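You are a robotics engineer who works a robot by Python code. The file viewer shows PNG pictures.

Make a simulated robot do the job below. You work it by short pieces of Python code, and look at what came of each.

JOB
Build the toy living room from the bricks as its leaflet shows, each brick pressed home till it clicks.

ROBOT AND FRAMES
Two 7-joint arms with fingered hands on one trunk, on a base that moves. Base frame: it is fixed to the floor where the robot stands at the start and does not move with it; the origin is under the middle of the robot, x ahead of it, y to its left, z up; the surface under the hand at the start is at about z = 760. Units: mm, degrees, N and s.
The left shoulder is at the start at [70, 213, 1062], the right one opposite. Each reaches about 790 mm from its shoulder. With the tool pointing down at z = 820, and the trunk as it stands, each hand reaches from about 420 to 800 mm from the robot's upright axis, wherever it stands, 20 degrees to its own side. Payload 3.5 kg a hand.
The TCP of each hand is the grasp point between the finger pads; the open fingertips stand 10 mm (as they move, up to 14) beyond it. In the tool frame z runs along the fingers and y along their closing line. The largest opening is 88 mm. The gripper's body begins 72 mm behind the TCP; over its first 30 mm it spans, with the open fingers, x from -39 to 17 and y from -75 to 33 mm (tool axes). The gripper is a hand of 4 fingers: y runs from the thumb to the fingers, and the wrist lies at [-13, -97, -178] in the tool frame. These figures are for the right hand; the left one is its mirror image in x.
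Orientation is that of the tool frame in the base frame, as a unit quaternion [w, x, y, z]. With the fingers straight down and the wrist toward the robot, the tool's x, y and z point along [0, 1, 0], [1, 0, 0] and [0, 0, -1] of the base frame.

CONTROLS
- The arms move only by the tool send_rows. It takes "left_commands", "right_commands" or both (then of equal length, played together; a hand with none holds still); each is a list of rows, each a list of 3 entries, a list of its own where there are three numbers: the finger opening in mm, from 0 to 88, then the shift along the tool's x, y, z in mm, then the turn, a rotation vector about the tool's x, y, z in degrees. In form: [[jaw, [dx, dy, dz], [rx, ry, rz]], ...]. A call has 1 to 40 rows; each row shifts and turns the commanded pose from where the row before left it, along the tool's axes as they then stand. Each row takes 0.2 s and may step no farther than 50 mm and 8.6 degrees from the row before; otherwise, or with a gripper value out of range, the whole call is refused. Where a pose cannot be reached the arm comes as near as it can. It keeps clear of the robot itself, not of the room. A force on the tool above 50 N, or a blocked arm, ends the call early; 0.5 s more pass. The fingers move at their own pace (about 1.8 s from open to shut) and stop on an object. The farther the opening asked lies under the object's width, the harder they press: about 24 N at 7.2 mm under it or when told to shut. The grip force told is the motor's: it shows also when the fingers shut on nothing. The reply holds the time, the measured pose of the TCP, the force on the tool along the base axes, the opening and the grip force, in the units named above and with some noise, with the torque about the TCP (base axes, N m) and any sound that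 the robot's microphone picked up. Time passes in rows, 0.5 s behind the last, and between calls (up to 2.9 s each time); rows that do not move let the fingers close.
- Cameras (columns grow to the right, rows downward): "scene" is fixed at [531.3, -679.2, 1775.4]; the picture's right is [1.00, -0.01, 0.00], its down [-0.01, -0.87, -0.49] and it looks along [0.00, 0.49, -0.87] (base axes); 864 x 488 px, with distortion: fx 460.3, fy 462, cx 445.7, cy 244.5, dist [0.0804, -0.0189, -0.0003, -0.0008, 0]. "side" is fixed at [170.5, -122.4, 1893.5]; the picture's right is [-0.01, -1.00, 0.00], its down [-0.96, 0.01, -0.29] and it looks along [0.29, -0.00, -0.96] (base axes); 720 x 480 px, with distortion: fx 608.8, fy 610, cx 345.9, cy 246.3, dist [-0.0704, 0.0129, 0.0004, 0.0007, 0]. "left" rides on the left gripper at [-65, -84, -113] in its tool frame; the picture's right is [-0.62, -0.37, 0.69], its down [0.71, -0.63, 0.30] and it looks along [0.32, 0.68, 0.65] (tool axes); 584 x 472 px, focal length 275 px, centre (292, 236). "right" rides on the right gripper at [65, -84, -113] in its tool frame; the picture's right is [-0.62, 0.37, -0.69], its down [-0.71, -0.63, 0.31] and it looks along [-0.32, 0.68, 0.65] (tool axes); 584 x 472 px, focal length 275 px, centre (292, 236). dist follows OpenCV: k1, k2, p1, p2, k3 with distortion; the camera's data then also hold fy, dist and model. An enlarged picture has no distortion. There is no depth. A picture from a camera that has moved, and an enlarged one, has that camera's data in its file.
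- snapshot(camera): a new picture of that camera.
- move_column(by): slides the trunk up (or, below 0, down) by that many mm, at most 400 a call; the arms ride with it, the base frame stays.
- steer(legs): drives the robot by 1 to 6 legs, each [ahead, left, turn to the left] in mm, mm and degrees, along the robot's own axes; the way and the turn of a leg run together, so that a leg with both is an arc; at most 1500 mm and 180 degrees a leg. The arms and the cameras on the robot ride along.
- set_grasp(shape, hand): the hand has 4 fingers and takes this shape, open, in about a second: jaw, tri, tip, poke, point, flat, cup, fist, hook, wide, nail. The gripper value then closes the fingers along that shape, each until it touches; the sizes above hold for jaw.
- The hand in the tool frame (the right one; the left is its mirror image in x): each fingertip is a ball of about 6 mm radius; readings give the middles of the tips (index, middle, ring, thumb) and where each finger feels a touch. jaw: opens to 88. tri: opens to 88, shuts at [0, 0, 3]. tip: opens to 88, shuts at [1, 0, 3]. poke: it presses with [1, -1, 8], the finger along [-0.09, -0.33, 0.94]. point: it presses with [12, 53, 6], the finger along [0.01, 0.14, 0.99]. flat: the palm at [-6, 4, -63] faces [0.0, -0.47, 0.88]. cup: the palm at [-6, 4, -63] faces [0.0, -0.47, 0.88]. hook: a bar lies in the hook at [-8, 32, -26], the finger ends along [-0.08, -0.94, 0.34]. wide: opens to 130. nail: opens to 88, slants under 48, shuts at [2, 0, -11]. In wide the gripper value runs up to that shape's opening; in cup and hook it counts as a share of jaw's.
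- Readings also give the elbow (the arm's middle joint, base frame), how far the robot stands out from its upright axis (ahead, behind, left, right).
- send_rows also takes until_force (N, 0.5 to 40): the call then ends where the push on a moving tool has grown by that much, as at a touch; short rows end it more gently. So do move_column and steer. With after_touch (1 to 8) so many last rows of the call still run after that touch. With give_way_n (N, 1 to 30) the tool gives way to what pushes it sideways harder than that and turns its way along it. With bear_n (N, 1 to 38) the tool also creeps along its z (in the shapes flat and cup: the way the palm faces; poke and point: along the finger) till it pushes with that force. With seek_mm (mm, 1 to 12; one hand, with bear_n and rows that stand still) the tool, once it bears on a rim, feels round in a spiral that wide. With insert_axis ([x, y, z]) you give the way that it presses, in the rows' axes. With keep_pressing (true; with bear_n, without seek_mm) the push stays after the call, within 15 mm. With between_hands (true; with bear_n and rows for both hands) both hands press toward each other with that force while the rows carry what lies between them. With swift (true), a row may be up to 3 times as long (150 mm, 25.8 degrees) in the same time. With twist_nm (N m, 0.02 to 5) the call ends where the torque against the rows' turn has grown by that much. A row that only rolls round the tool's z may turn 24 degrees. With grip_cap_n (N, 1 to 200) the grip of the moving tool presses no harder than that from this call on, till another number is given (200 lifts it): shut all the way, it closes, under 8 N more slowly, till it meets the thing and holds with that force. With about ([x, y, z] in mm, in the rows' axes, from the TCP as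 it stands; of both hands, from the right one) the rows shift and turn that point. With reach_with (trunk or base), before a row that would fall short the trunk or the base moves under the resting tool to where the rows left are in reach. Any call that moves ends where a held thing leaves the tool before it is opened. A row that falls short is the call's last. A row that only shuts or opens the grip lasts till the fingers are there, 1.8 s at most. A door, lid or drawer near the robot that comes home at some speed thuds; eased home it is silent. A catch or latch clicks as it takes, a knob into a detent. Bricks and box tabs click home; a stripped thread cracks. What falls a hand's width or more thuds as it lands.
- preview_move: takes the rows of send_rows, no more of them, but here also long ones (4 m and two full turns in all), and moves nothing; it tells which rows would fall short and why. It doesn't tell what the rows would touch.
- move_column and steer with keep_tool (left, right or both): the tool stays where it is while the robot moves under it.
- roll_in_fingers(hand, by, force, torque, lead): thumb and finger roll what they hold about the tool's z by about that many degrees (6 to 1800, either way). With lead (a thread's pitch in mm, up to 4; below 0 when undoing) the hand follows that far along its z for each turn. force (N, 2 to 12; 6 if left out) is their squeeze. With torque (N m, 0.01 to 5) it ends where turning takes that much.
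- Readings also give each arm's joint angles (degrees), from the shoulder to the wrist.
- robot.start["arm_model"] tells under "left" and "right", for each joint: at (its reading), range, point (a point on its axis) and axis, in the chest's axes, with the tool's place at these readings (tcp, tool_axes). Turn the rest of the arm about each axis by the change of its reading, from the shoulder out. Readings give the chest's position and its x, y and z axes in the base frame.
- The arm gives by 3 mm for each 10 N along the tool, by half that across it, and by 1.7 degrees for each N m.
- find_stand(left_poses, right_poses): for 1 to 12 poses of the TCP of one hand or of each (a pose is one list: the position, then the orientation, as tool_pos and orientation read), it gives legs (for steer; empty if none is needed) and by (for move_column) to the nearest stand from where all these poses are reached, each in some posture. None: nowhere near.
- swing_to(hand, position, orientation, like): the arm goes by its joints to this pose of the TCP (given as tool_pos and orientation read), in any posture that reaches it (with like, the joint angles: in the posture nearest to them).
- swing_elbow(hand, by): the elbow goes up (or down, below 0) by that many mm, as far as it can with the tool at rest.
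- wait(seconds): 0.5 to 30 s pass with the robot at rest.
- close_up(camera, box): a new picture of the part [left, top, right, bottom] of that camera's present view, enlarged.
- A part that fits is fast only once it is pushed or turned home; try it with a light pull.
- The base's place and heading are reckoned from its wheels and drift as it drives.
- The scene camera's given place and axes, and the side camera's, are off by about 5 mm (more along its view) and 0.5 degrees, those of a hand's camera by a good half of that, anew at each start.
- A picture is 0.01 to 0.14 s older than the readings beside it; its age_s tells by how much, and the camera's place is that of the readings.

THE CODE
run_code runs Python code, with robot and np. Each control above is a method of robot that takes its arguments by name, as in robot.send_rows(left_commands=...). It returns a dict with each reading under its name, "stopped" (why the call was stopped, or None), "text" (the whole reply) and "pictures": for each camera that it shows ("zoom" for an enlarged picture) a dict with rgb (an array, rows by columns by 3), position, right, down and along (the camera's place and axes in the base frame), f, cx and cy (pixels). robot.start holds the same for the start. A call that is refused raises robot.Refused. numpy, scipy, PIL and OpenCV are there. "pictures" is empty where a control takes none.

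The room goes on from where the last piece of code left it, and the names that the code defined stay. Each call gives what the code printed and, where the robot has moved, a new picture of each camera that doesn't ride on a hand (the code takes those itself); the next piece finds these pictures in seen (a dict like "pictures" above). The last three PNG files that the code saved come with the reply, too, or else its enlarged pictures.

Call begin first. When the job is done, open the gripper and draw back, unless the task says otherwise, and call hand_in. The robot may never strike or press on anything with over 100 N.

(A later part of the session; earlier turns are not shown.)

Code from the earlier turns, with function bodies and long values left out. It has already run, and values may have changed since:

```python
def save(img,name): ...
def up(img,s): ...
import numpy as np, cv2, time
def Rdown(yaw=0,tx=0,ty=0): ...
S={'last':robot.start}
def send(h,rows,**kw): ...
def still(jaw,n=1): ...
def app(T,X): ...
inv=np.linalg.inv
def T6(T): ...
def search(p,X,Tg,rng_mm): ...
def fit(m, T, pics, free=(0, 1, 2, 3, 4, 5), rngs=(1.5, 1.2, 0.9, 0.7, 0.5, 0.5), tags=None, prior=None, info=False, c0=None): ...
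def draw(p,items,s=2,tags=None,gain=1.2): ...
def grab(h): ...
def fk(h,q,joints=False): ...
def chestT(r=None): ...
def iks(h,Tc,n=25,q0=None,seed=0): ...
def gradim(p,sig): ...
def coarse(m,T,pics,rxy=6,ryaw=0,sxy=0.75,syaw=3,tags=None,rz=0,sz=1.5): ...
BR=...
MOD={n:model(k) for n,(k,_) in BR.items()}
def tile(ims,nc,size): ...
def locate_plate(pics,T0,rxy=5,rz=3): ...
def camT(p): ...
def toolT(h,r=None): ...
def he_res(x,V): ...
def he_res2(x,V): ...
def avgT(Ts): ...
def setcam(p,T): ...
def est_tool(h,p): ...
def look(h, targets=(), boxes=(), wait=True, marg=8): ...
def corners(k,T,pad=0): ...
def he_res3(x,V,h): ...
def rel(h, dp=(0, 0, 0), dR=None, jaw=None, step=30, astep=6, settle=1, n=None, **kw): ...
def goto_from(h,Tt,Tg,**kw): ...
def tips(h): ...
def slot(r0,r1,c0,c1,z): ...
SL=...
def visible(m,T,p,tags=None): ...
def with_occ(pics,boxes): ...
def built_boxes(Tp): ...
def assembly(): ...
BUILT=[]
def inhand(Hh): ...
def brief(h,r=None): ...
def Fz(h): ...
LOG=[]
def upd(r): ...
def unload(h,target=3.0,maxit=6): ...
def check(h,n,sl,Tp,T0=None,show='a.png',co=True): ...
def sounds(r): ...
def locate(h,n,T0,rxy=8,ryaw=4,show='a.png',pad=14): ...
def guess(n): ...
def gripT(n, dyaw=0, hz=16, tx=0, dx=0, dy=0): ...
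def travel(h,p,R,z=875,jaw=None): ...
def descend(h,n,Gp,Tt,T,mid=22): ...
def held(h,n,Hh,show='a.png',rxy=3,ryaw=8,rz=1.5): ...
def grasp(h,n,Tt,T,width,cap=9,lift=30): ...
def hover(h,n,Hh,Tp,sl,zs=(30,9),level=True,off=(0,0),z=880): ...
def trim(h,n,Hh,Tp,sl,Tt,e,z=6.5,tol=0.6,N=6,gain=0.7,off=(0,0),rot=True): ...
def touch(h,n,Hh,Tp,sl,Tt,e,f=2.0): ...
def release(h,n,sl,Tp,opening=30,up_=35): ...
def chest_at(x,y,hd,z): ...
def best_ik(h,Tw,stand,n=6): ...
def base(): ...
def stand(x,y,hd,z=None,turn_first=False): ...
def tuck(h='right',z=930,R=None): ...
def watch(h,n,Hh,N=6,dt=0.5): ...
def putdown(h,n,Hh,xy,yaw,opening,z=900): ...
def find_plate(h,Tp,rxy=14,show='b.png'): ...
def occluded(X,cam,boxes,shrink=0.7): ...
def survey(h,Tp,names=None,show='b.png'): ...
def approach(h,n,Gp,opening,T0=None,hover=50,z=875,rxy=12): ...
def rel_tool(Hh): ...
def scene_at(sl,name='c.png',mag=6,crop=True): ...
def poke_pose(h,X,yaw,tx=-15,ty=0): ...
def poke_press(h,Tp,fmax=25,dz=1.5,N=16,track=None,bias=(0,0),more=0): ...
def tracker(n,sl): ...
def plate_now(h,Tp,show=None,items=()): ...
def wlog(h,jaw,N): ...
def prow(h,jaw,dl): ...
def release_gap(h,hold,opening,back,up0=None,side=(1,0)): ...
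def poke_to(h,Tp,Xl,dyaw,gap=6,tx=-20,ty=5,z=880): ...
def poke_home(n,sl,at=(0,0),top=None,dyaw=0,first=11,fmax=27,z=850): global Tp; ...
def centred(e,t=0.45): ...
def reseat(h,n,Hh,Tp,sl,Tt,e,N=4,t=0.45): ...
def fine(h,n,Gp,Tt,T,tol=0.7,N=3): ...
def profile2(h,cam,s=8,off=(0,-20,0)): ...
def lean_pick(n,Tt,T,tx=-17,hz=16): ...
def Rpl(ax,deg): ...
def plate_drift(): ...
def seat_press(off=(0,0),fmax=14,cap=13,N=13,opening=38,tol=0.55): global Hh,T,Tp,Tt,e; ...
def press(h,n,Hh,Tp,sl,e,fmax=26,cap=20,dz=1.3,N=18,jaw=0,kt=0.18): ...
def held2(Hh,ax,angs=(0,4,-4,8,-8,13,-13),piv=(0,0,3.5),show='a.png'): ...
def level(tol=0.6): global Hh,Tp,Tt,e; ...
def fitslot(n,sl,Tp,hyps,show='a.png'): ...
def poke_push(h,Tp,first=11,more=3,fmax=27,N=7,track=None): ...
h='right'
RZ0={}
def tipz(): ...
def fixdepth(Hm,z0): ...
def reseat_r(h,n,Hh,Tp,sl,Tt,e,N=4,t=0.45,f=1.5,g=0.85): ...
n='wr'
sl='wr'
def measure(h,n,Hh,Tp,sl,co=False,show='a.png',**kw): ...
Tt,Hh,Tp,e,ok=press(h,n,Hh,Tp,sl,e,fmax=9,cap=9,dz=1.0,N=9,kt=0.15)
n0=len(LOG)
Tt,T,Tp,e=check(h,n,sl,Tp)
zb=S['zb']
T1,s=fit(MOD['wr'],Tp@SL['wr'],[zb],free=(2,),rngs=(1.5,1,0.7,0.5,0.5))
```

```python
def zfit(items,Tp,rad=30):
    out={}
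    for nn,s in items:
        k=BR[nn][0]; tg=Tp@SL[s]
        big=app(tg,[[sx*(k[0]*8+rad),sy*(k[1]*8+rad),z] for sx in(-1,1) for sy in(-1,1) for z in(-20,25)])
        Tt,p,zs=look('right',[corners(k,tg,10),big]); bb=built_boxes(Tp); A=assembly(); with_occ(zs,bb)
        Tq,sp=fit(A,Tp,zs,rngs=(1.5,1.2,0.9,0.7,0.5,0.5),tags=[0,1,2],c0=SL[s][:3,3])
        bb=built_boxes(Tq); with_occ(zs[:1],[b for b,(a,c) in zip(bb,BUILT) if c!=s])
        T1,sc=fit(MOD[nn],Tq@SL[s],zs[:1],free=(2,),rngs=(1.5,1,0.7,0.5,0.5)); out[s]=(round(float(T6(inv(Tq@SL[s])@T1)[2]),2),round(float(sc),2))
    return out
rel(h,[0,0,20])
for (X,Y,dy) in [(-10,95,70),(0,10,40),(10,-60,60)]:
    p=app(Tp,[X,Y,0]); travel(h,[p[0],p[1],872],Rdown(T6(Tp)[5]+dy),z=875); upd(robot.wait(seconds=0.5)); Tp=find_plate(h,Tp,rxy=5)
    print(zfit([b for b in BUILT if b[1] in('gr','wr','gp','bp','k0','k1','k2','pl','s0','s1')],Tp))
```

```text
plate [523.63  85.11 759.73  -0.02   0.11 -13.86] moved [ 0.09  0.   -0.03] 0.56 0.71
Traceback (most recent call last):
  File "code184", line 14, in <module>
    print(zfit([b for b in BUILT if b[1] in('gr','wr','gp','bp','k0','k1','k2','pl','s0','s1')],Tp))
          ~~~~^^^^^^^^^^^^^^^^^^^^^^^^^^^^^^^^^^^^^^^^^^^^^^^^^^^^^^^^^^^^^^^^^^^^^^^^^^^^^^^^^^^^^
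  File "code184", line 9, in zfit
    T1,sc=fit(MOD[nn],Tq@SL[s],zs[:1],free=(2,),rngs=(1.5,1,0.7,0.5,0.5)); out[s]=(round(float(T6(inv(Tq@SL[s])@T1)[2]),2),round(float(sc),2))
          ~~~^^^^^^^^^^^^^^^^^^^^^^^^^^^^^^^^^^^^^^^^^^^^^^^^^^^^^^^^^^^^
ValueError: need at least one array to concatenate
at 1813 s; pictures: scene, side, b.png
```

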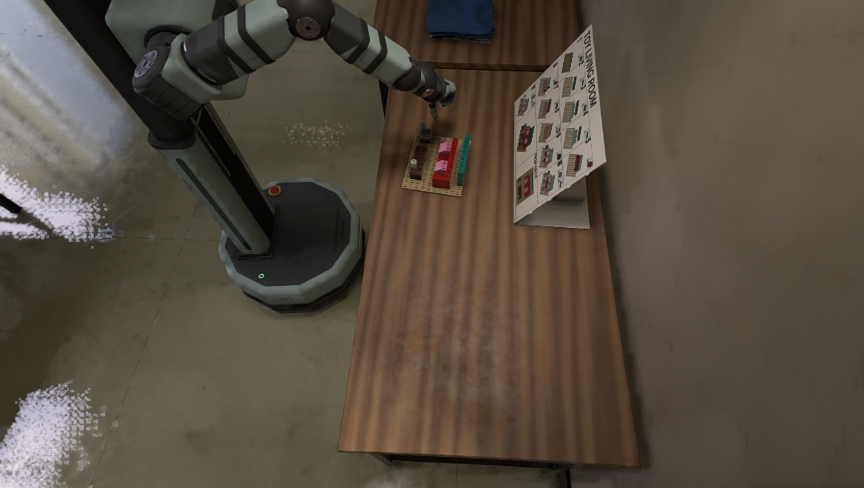

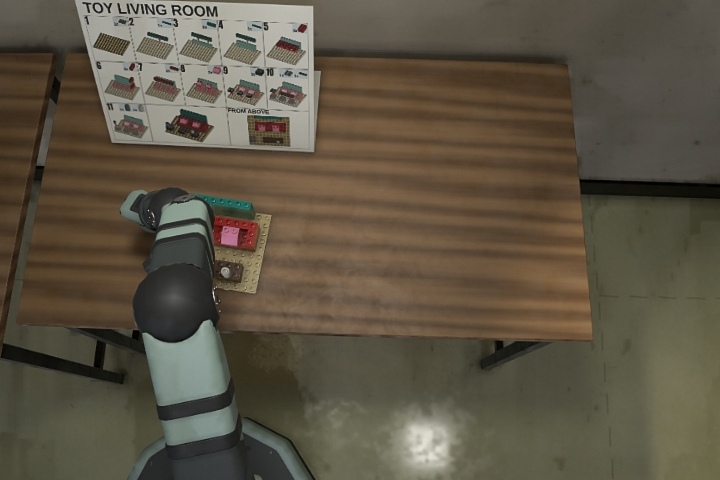

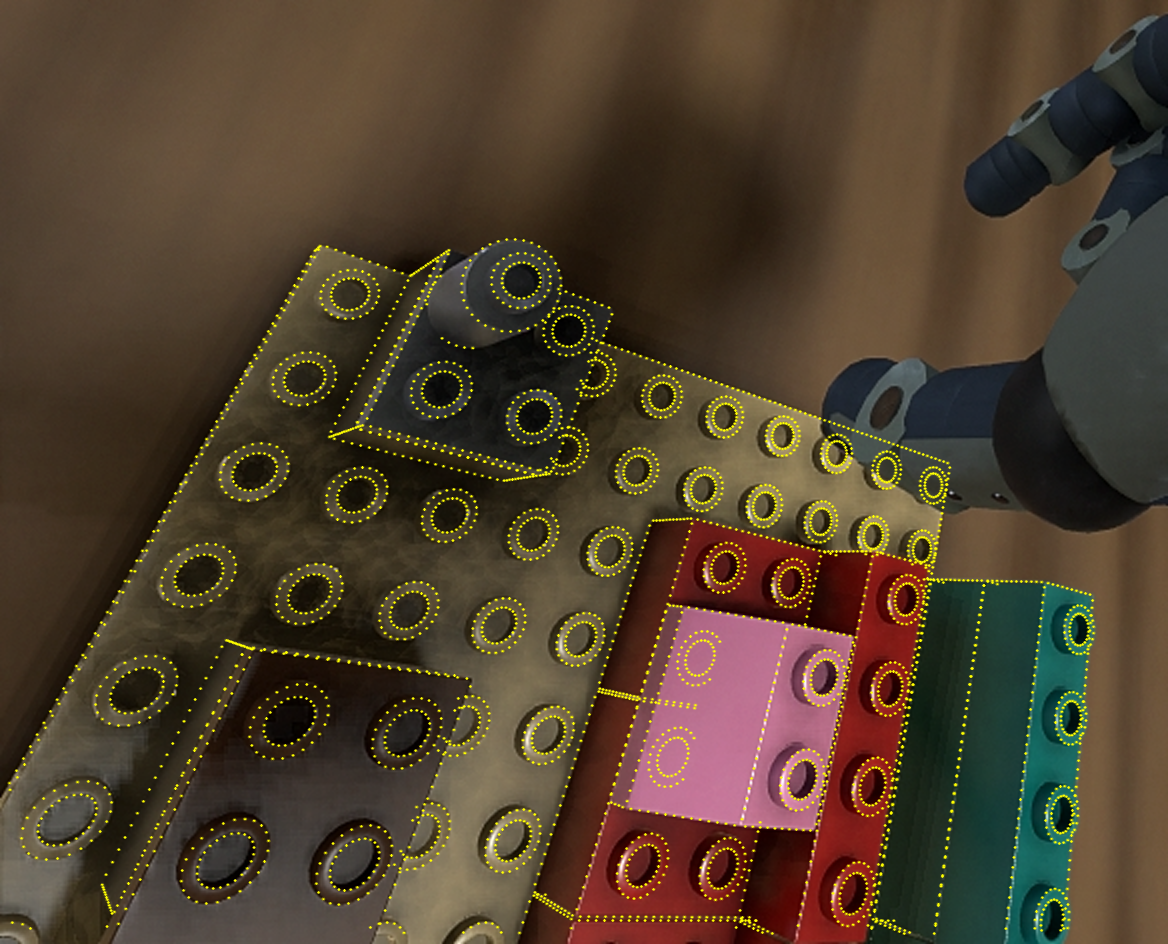

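```python
def zall(Tp):
    out={}
    for b in BUILT:
        try:
            o=zfit([b],Tp)
            if o[b[1]][1]>0.35: out.update(o)
        except Exception as ex: pass
    return out
ims=[]
for i,(X,Y,dy) in enumerate([(-95,40,60),(-95,-60,55),(20,-150,75)]):
    p=app(Tp,[X,Y,0]); travel(h,[p[0],p[1],865],Rdown(T6(Tp)[5]+dy),z=872); upd(robot.wait(seconds=0.5)); Tp=find_plate(h,Tp,rxy=5,show=None)
    print(zall(Tp))
    big=app(Tp,[[sx*82,sy*98,z] for sx in(-1,1) for sy in(-1,1) for z in(0,60)]); Tt,p_,zs=look(h,[big])
    save(up(np.clip(zs[0]['rgb']*1.4,0,255).astype(np.uint8),2),'abc'[i]+'.png')
```

```text
plate [524.2   84.28 759.4   -0.04   0.09 -13.88] moved [ 0.57 -0.83 -0.02] 0.43 0.51
{'w1': (0.21, 0.7), 'w2l': (0.26, 0.37), 'w2r': (0.23, 0.78), 'w3': (0.07, 0.51), 's3': (0.0, 0.7), 's2': (-0.0, 0.73), 's1': (-0.01, 0.49), 'a0': (0.16, 0.79), 'a1': (-0.05, 0.9), 'br': (0.02, 0.85), 'pr': (0.07, 0.92), 'k0': (0.31, 0.87), 'k1': (0.28, 0.75), 'k2': (0.22, 0.88), 'gp': (-0.01, 0.85), 'bp': (0.02, 0.61), 'gr': (0.33, 0.65), 'wr': (0.07, 0.88)}
plate [522.76  84.73 758.79  -0.02   0.06 -13.81] moved [-1.44  0.45  0.07] 0.32 0.37
{'s2': (0.01, 0.47), 's0': (-0.0, 0.65), 'pl': (0.07, 0.43), 'k0': (0.23, 0.89), 'k1': (0.26, 0.73), 'k2': (0.28, 0.62), 'gp': (-0.0, 0.91), 'bp': (0.03, 0.74), 'gr': (0.06, 0.75), 'wr': (0.09, 0.89)}
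plate [523.31  84.23 760.08  -0.07   0.08 -13.8 ] moved [ 0.54 -0.5   0.01] 0.54 0.58
{'w1': (0.3, 0.61), 'w2l': (0.16, 0.84), 'w2r': (0.19, 0.76), 'w3': (0.05, 0.7), 's3': (0.15, 0.49), 's2': (0.14, 0.47), 's1': (-0.01, 0.65), 's0': (0.05, 0.39), 'a0': (0.42, 0.92), 'a1': (-0.05, 0.89), 'br': (-0.0, 0.88), 'bl': (-0.07, 0.84), 'pr': (0.13, 0.84), 'pl': (-0.01, 0.8), 'k0': (-0.13, 0.72), 'k1': (0.42, 0.8), 'k2': (0.24, 0.86), 'gp': (-0.05, 0.9), 'bp': (0.07, 0.85), 'gr': (0.06, 0.6), 'wr': (0.06, 0.82)}
at 1858 s; pictures: scene, side, a.png, b.png, c.png
```

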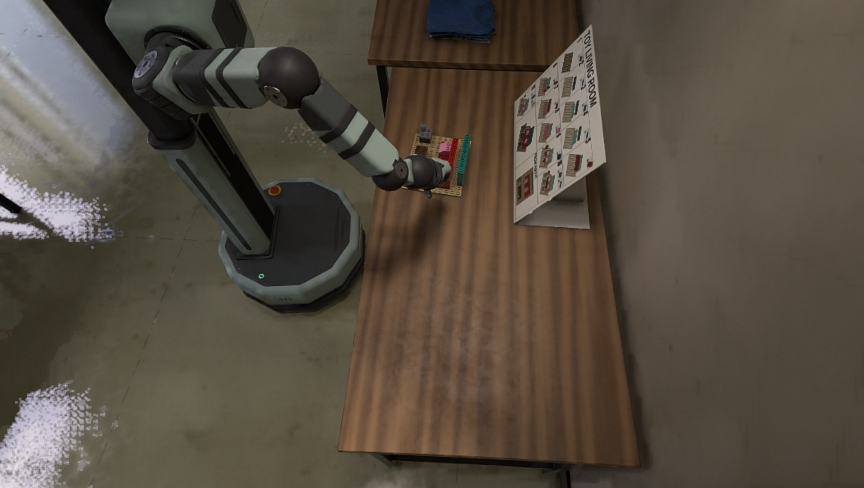

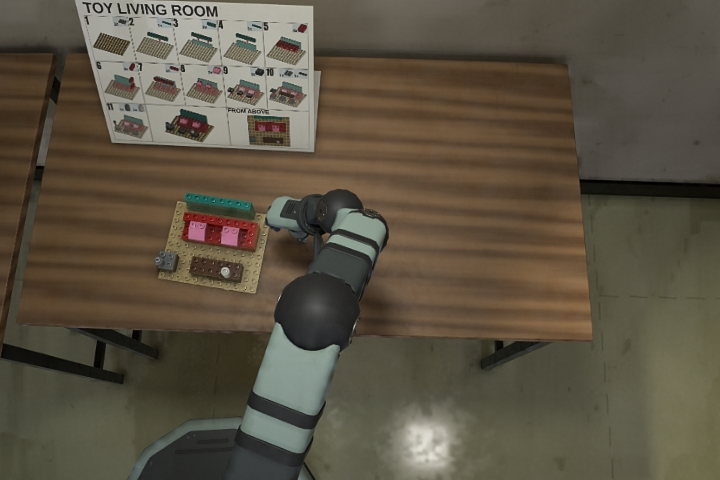

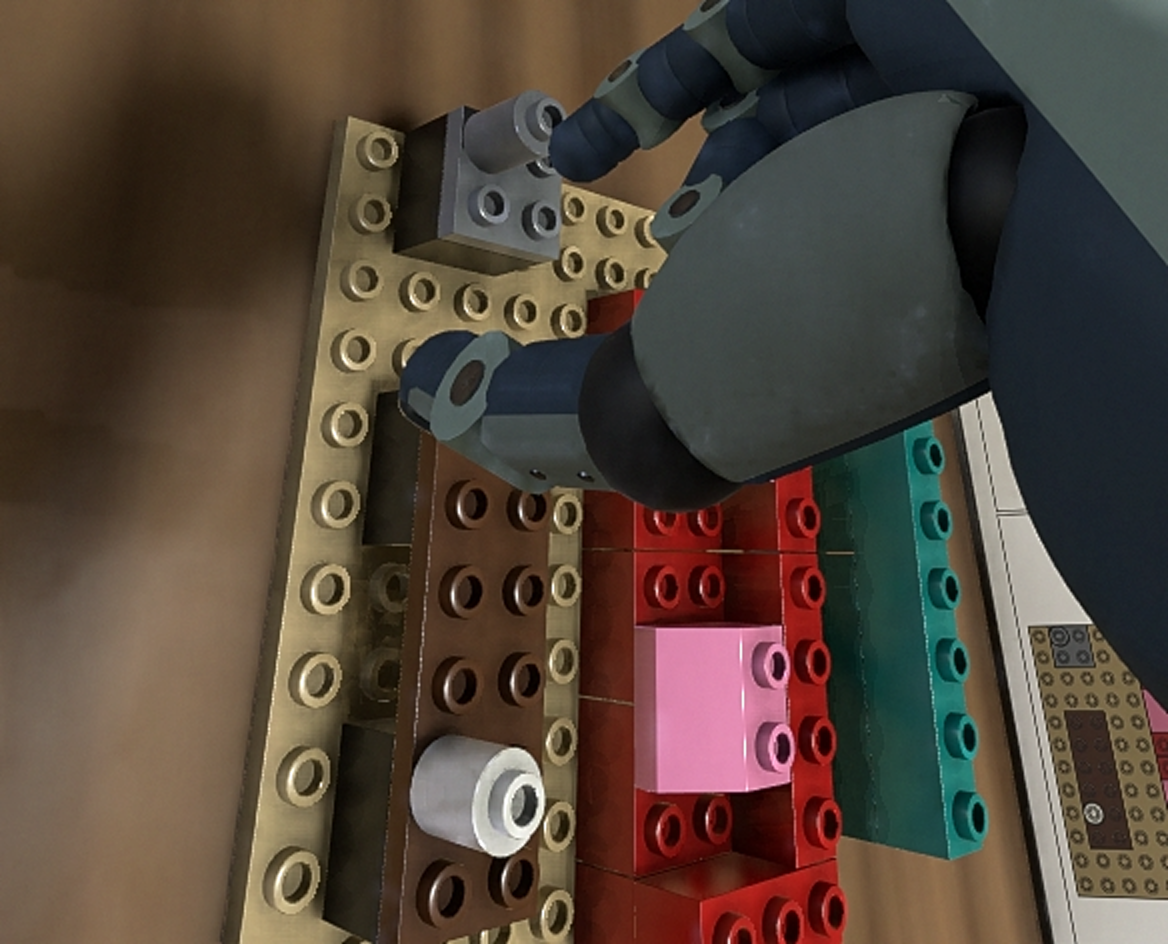

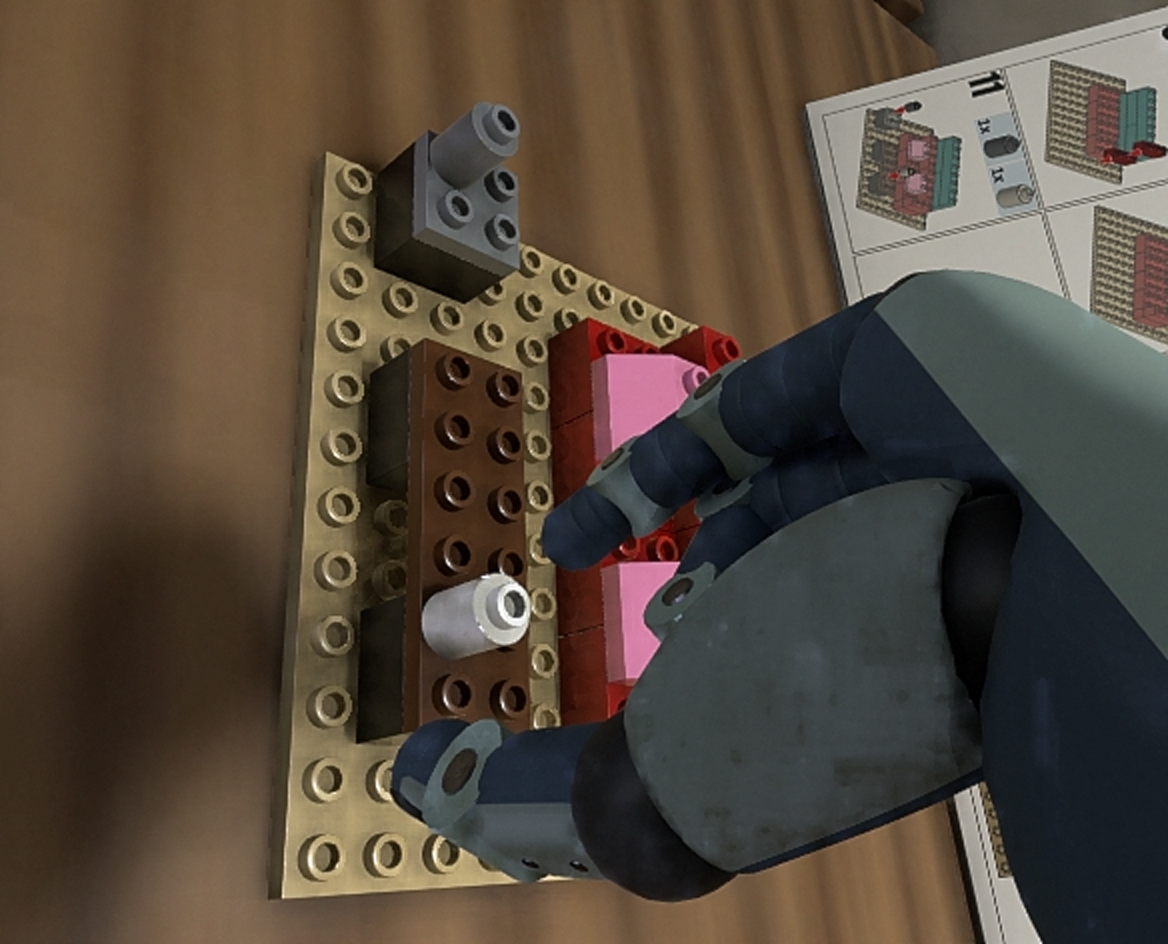

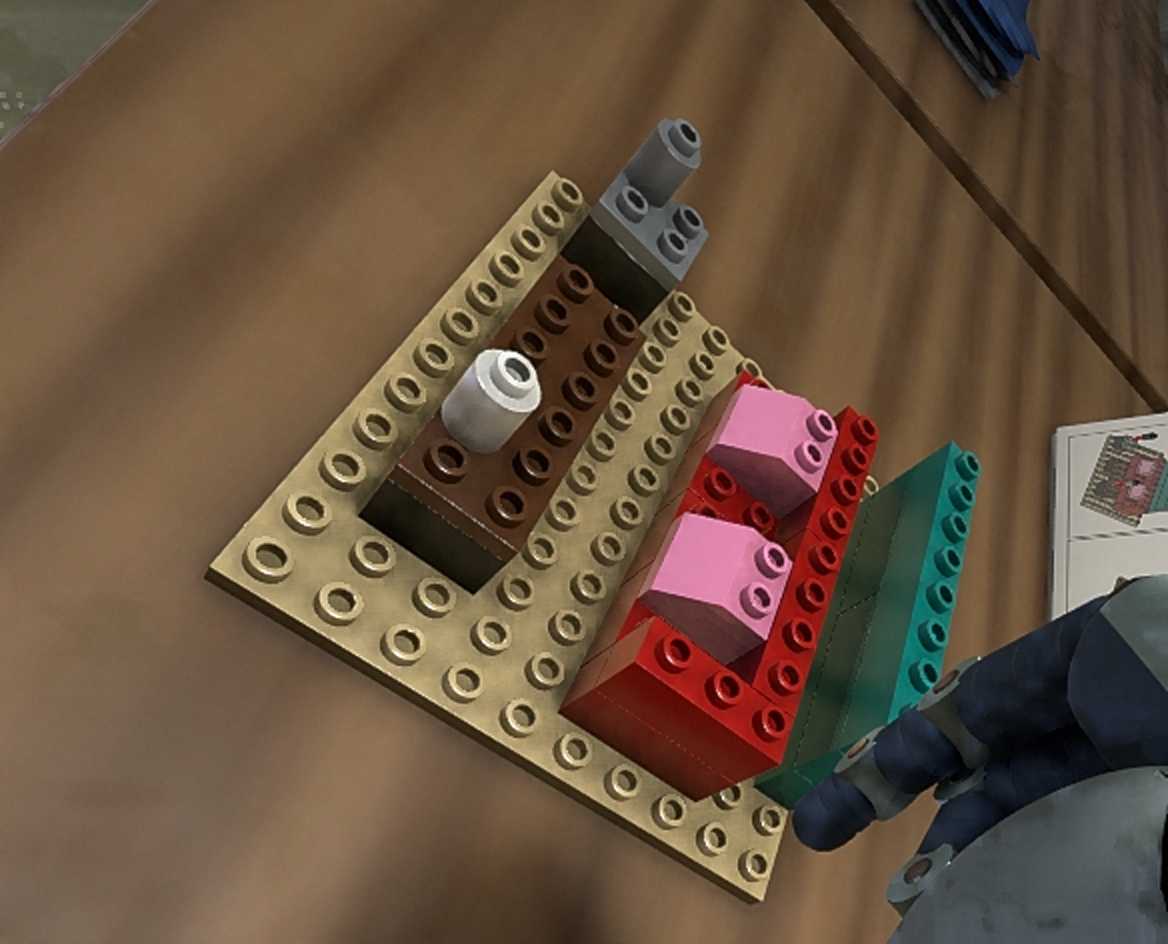

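```python
rel(h,[0,0,60]); send(h,still(88,3)); tuck(z=980); brief(h)
bx,by,bh=base(); stand(bx-150,by-100,0); brief(h)
print({k:v for k,v in S['last'].items() if 'tool_pos' in k or 'opening' in k or 'width' in k})
plate_drift()
z=robot.close_up(camera='side',box=[75,0,325,160]); save(up(np.clip(z['pictures']['zoom']['rgb']*1.5,0,255).astype(np.uint8),2),'a.png')
z=robot.close_up(camera='side',box=[130,185,300,300]); save(up(np.clip(z['pictures']['zoom']['rgb']*1.4,0,255).astype(np.uint8),1.6),'b.png')
z=robot.close_up(camera='scene',box=[365,118,510,200]); save(up(np.clip(z['pictures']['zoom']['rgb']*1.4,0,255).astype(np.uint8),1.4),'c.png')
print(LOG)
```

```text
right [453.8  26.8 978.9] yaw -1.94 tilt [-0.24  0.09] F [0.1, -0.1, -0.7] w 80.4 gf 0.0  
base [-184.   114.     0.4] None
right [310.7 -57.1 980.2] yaw -0.49 tilt [-0.32  0.16] F [-0.2, -0.2, 0.3] w 80.4 gf 0.1  
{'left_tool_pos': [238.1, 495.0, 1101.3], 'left_grip_width': 87.7, 'right_tool_pos': [310.7, -57.1, 980.2], 'right_grip_width': 80.4}
side [array([518.35, 140.82,  -8.04]), array([517.42, 126.56,  -9.67])] drift [ -0.92 -14.26  -1.63]
scene [array([514.82, 152.62,  -8.62]), array([511.69, 138.69,  -8.55])] drift [ -3.13 -13.93   0.07]
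[(182.4, ['heard: click']), (237.1, ['heard: click']), (341.3, ['heard: click']), (408.8, ['heard: click']), (491.3, ['heard: pop']), (526.4, ['heard: click']), (565.5, ['heard: click']), (640.0, ['heard: click']), (702.3, ['heard: click']), (768.5, ['heard: click']), (867.7, ['heard: click']), (916.4, ['heard: click']), (1014.1, ['heard: click']), (1088.0, ['heard: click']), (1149.5, ['heard: click']), (1213.1, ['heard: click']), (1263.1, ['heard: click']), (1310.1, ['heard: click']), (1368.0, ['heard: click']), (1519.2, ['heard: click']), (1673.0, ['heard: click']), (1739.7, ['heard: click']), (1799.7, ['heard: click'])]
at 1876 s; pictures: scene, side, a.png, b.png, c.png
```

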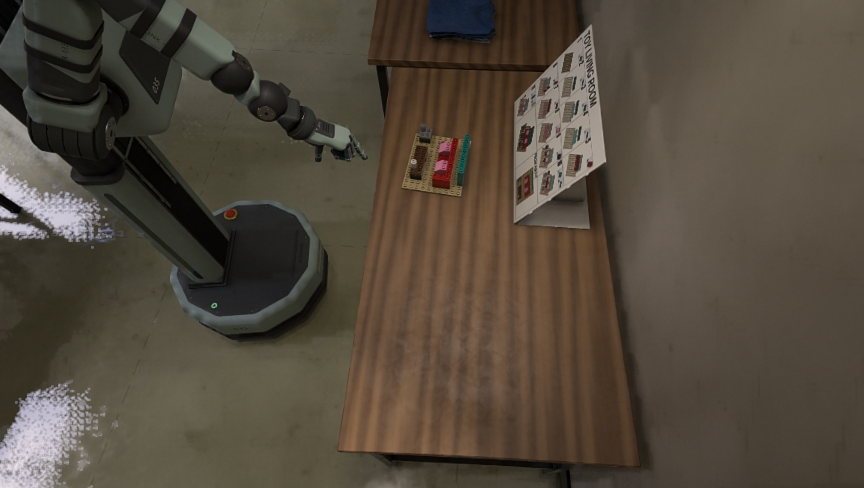

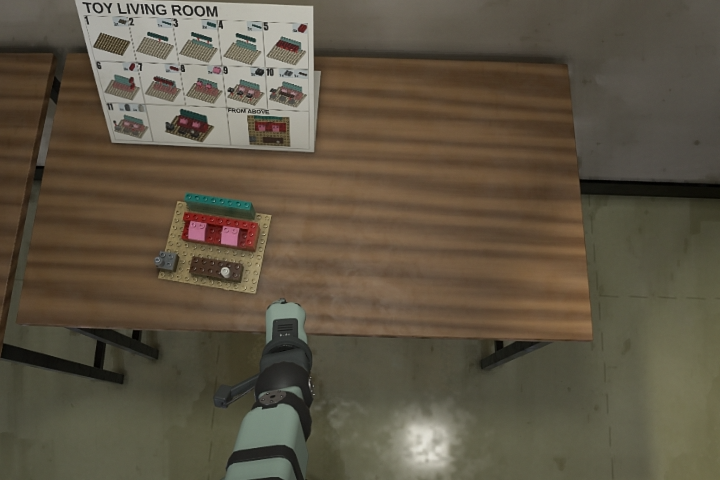

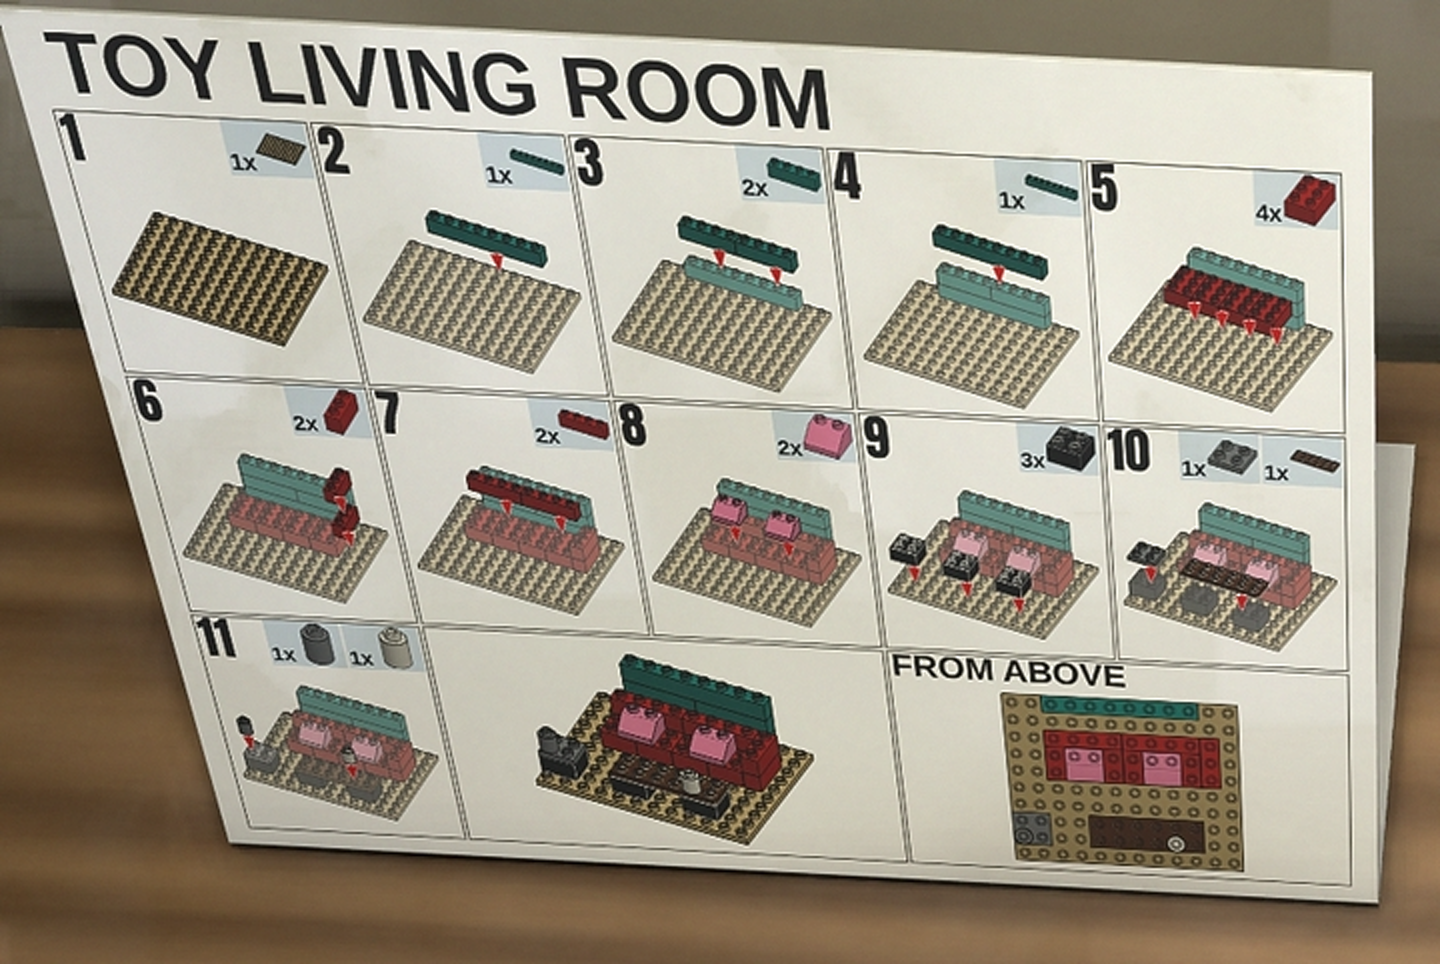

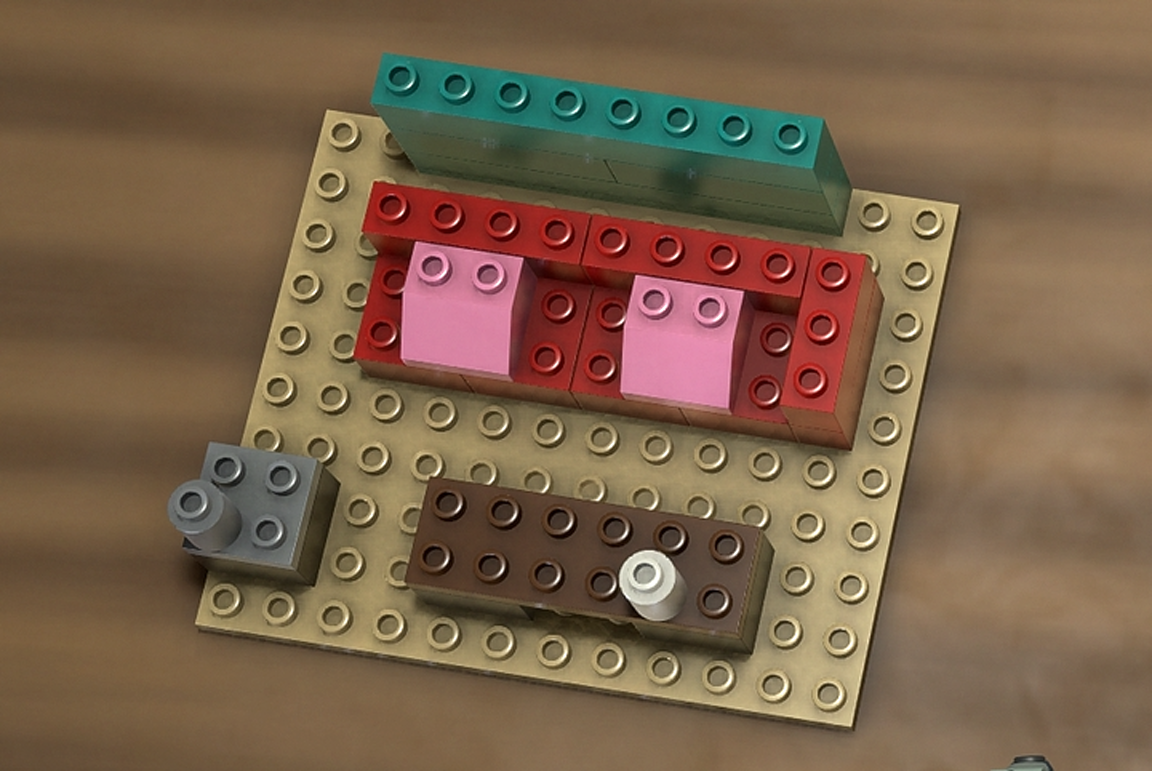

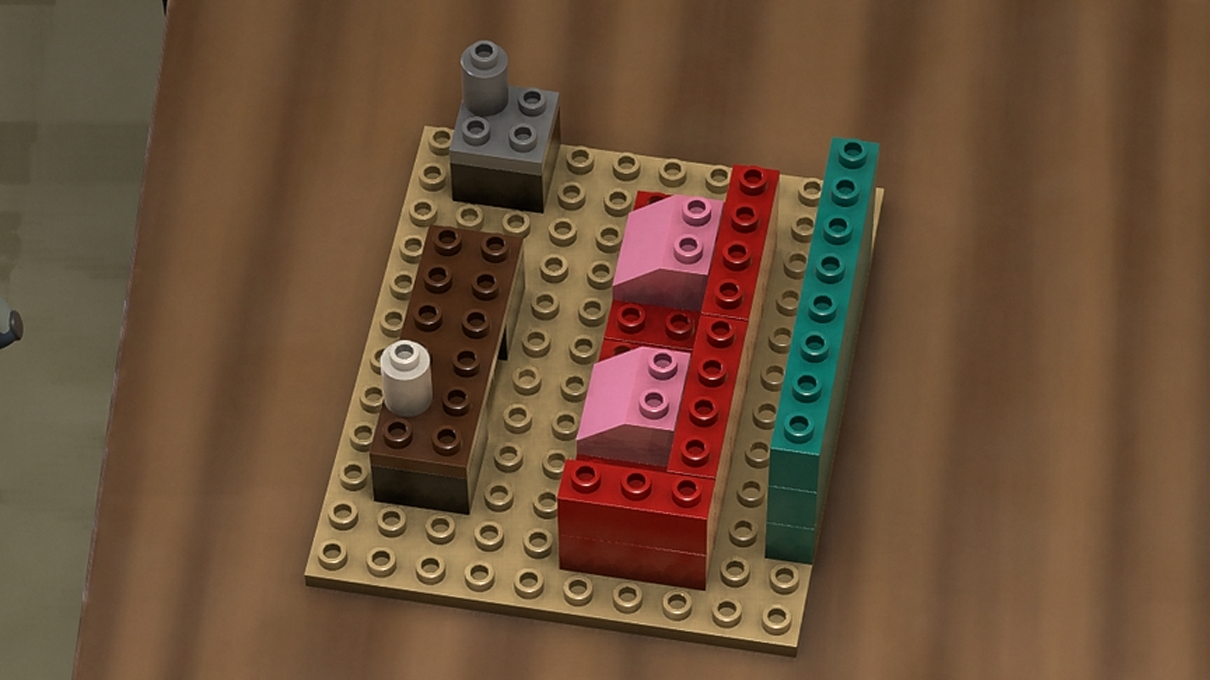

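Request:
hand_in()

```text
Handed in.
```

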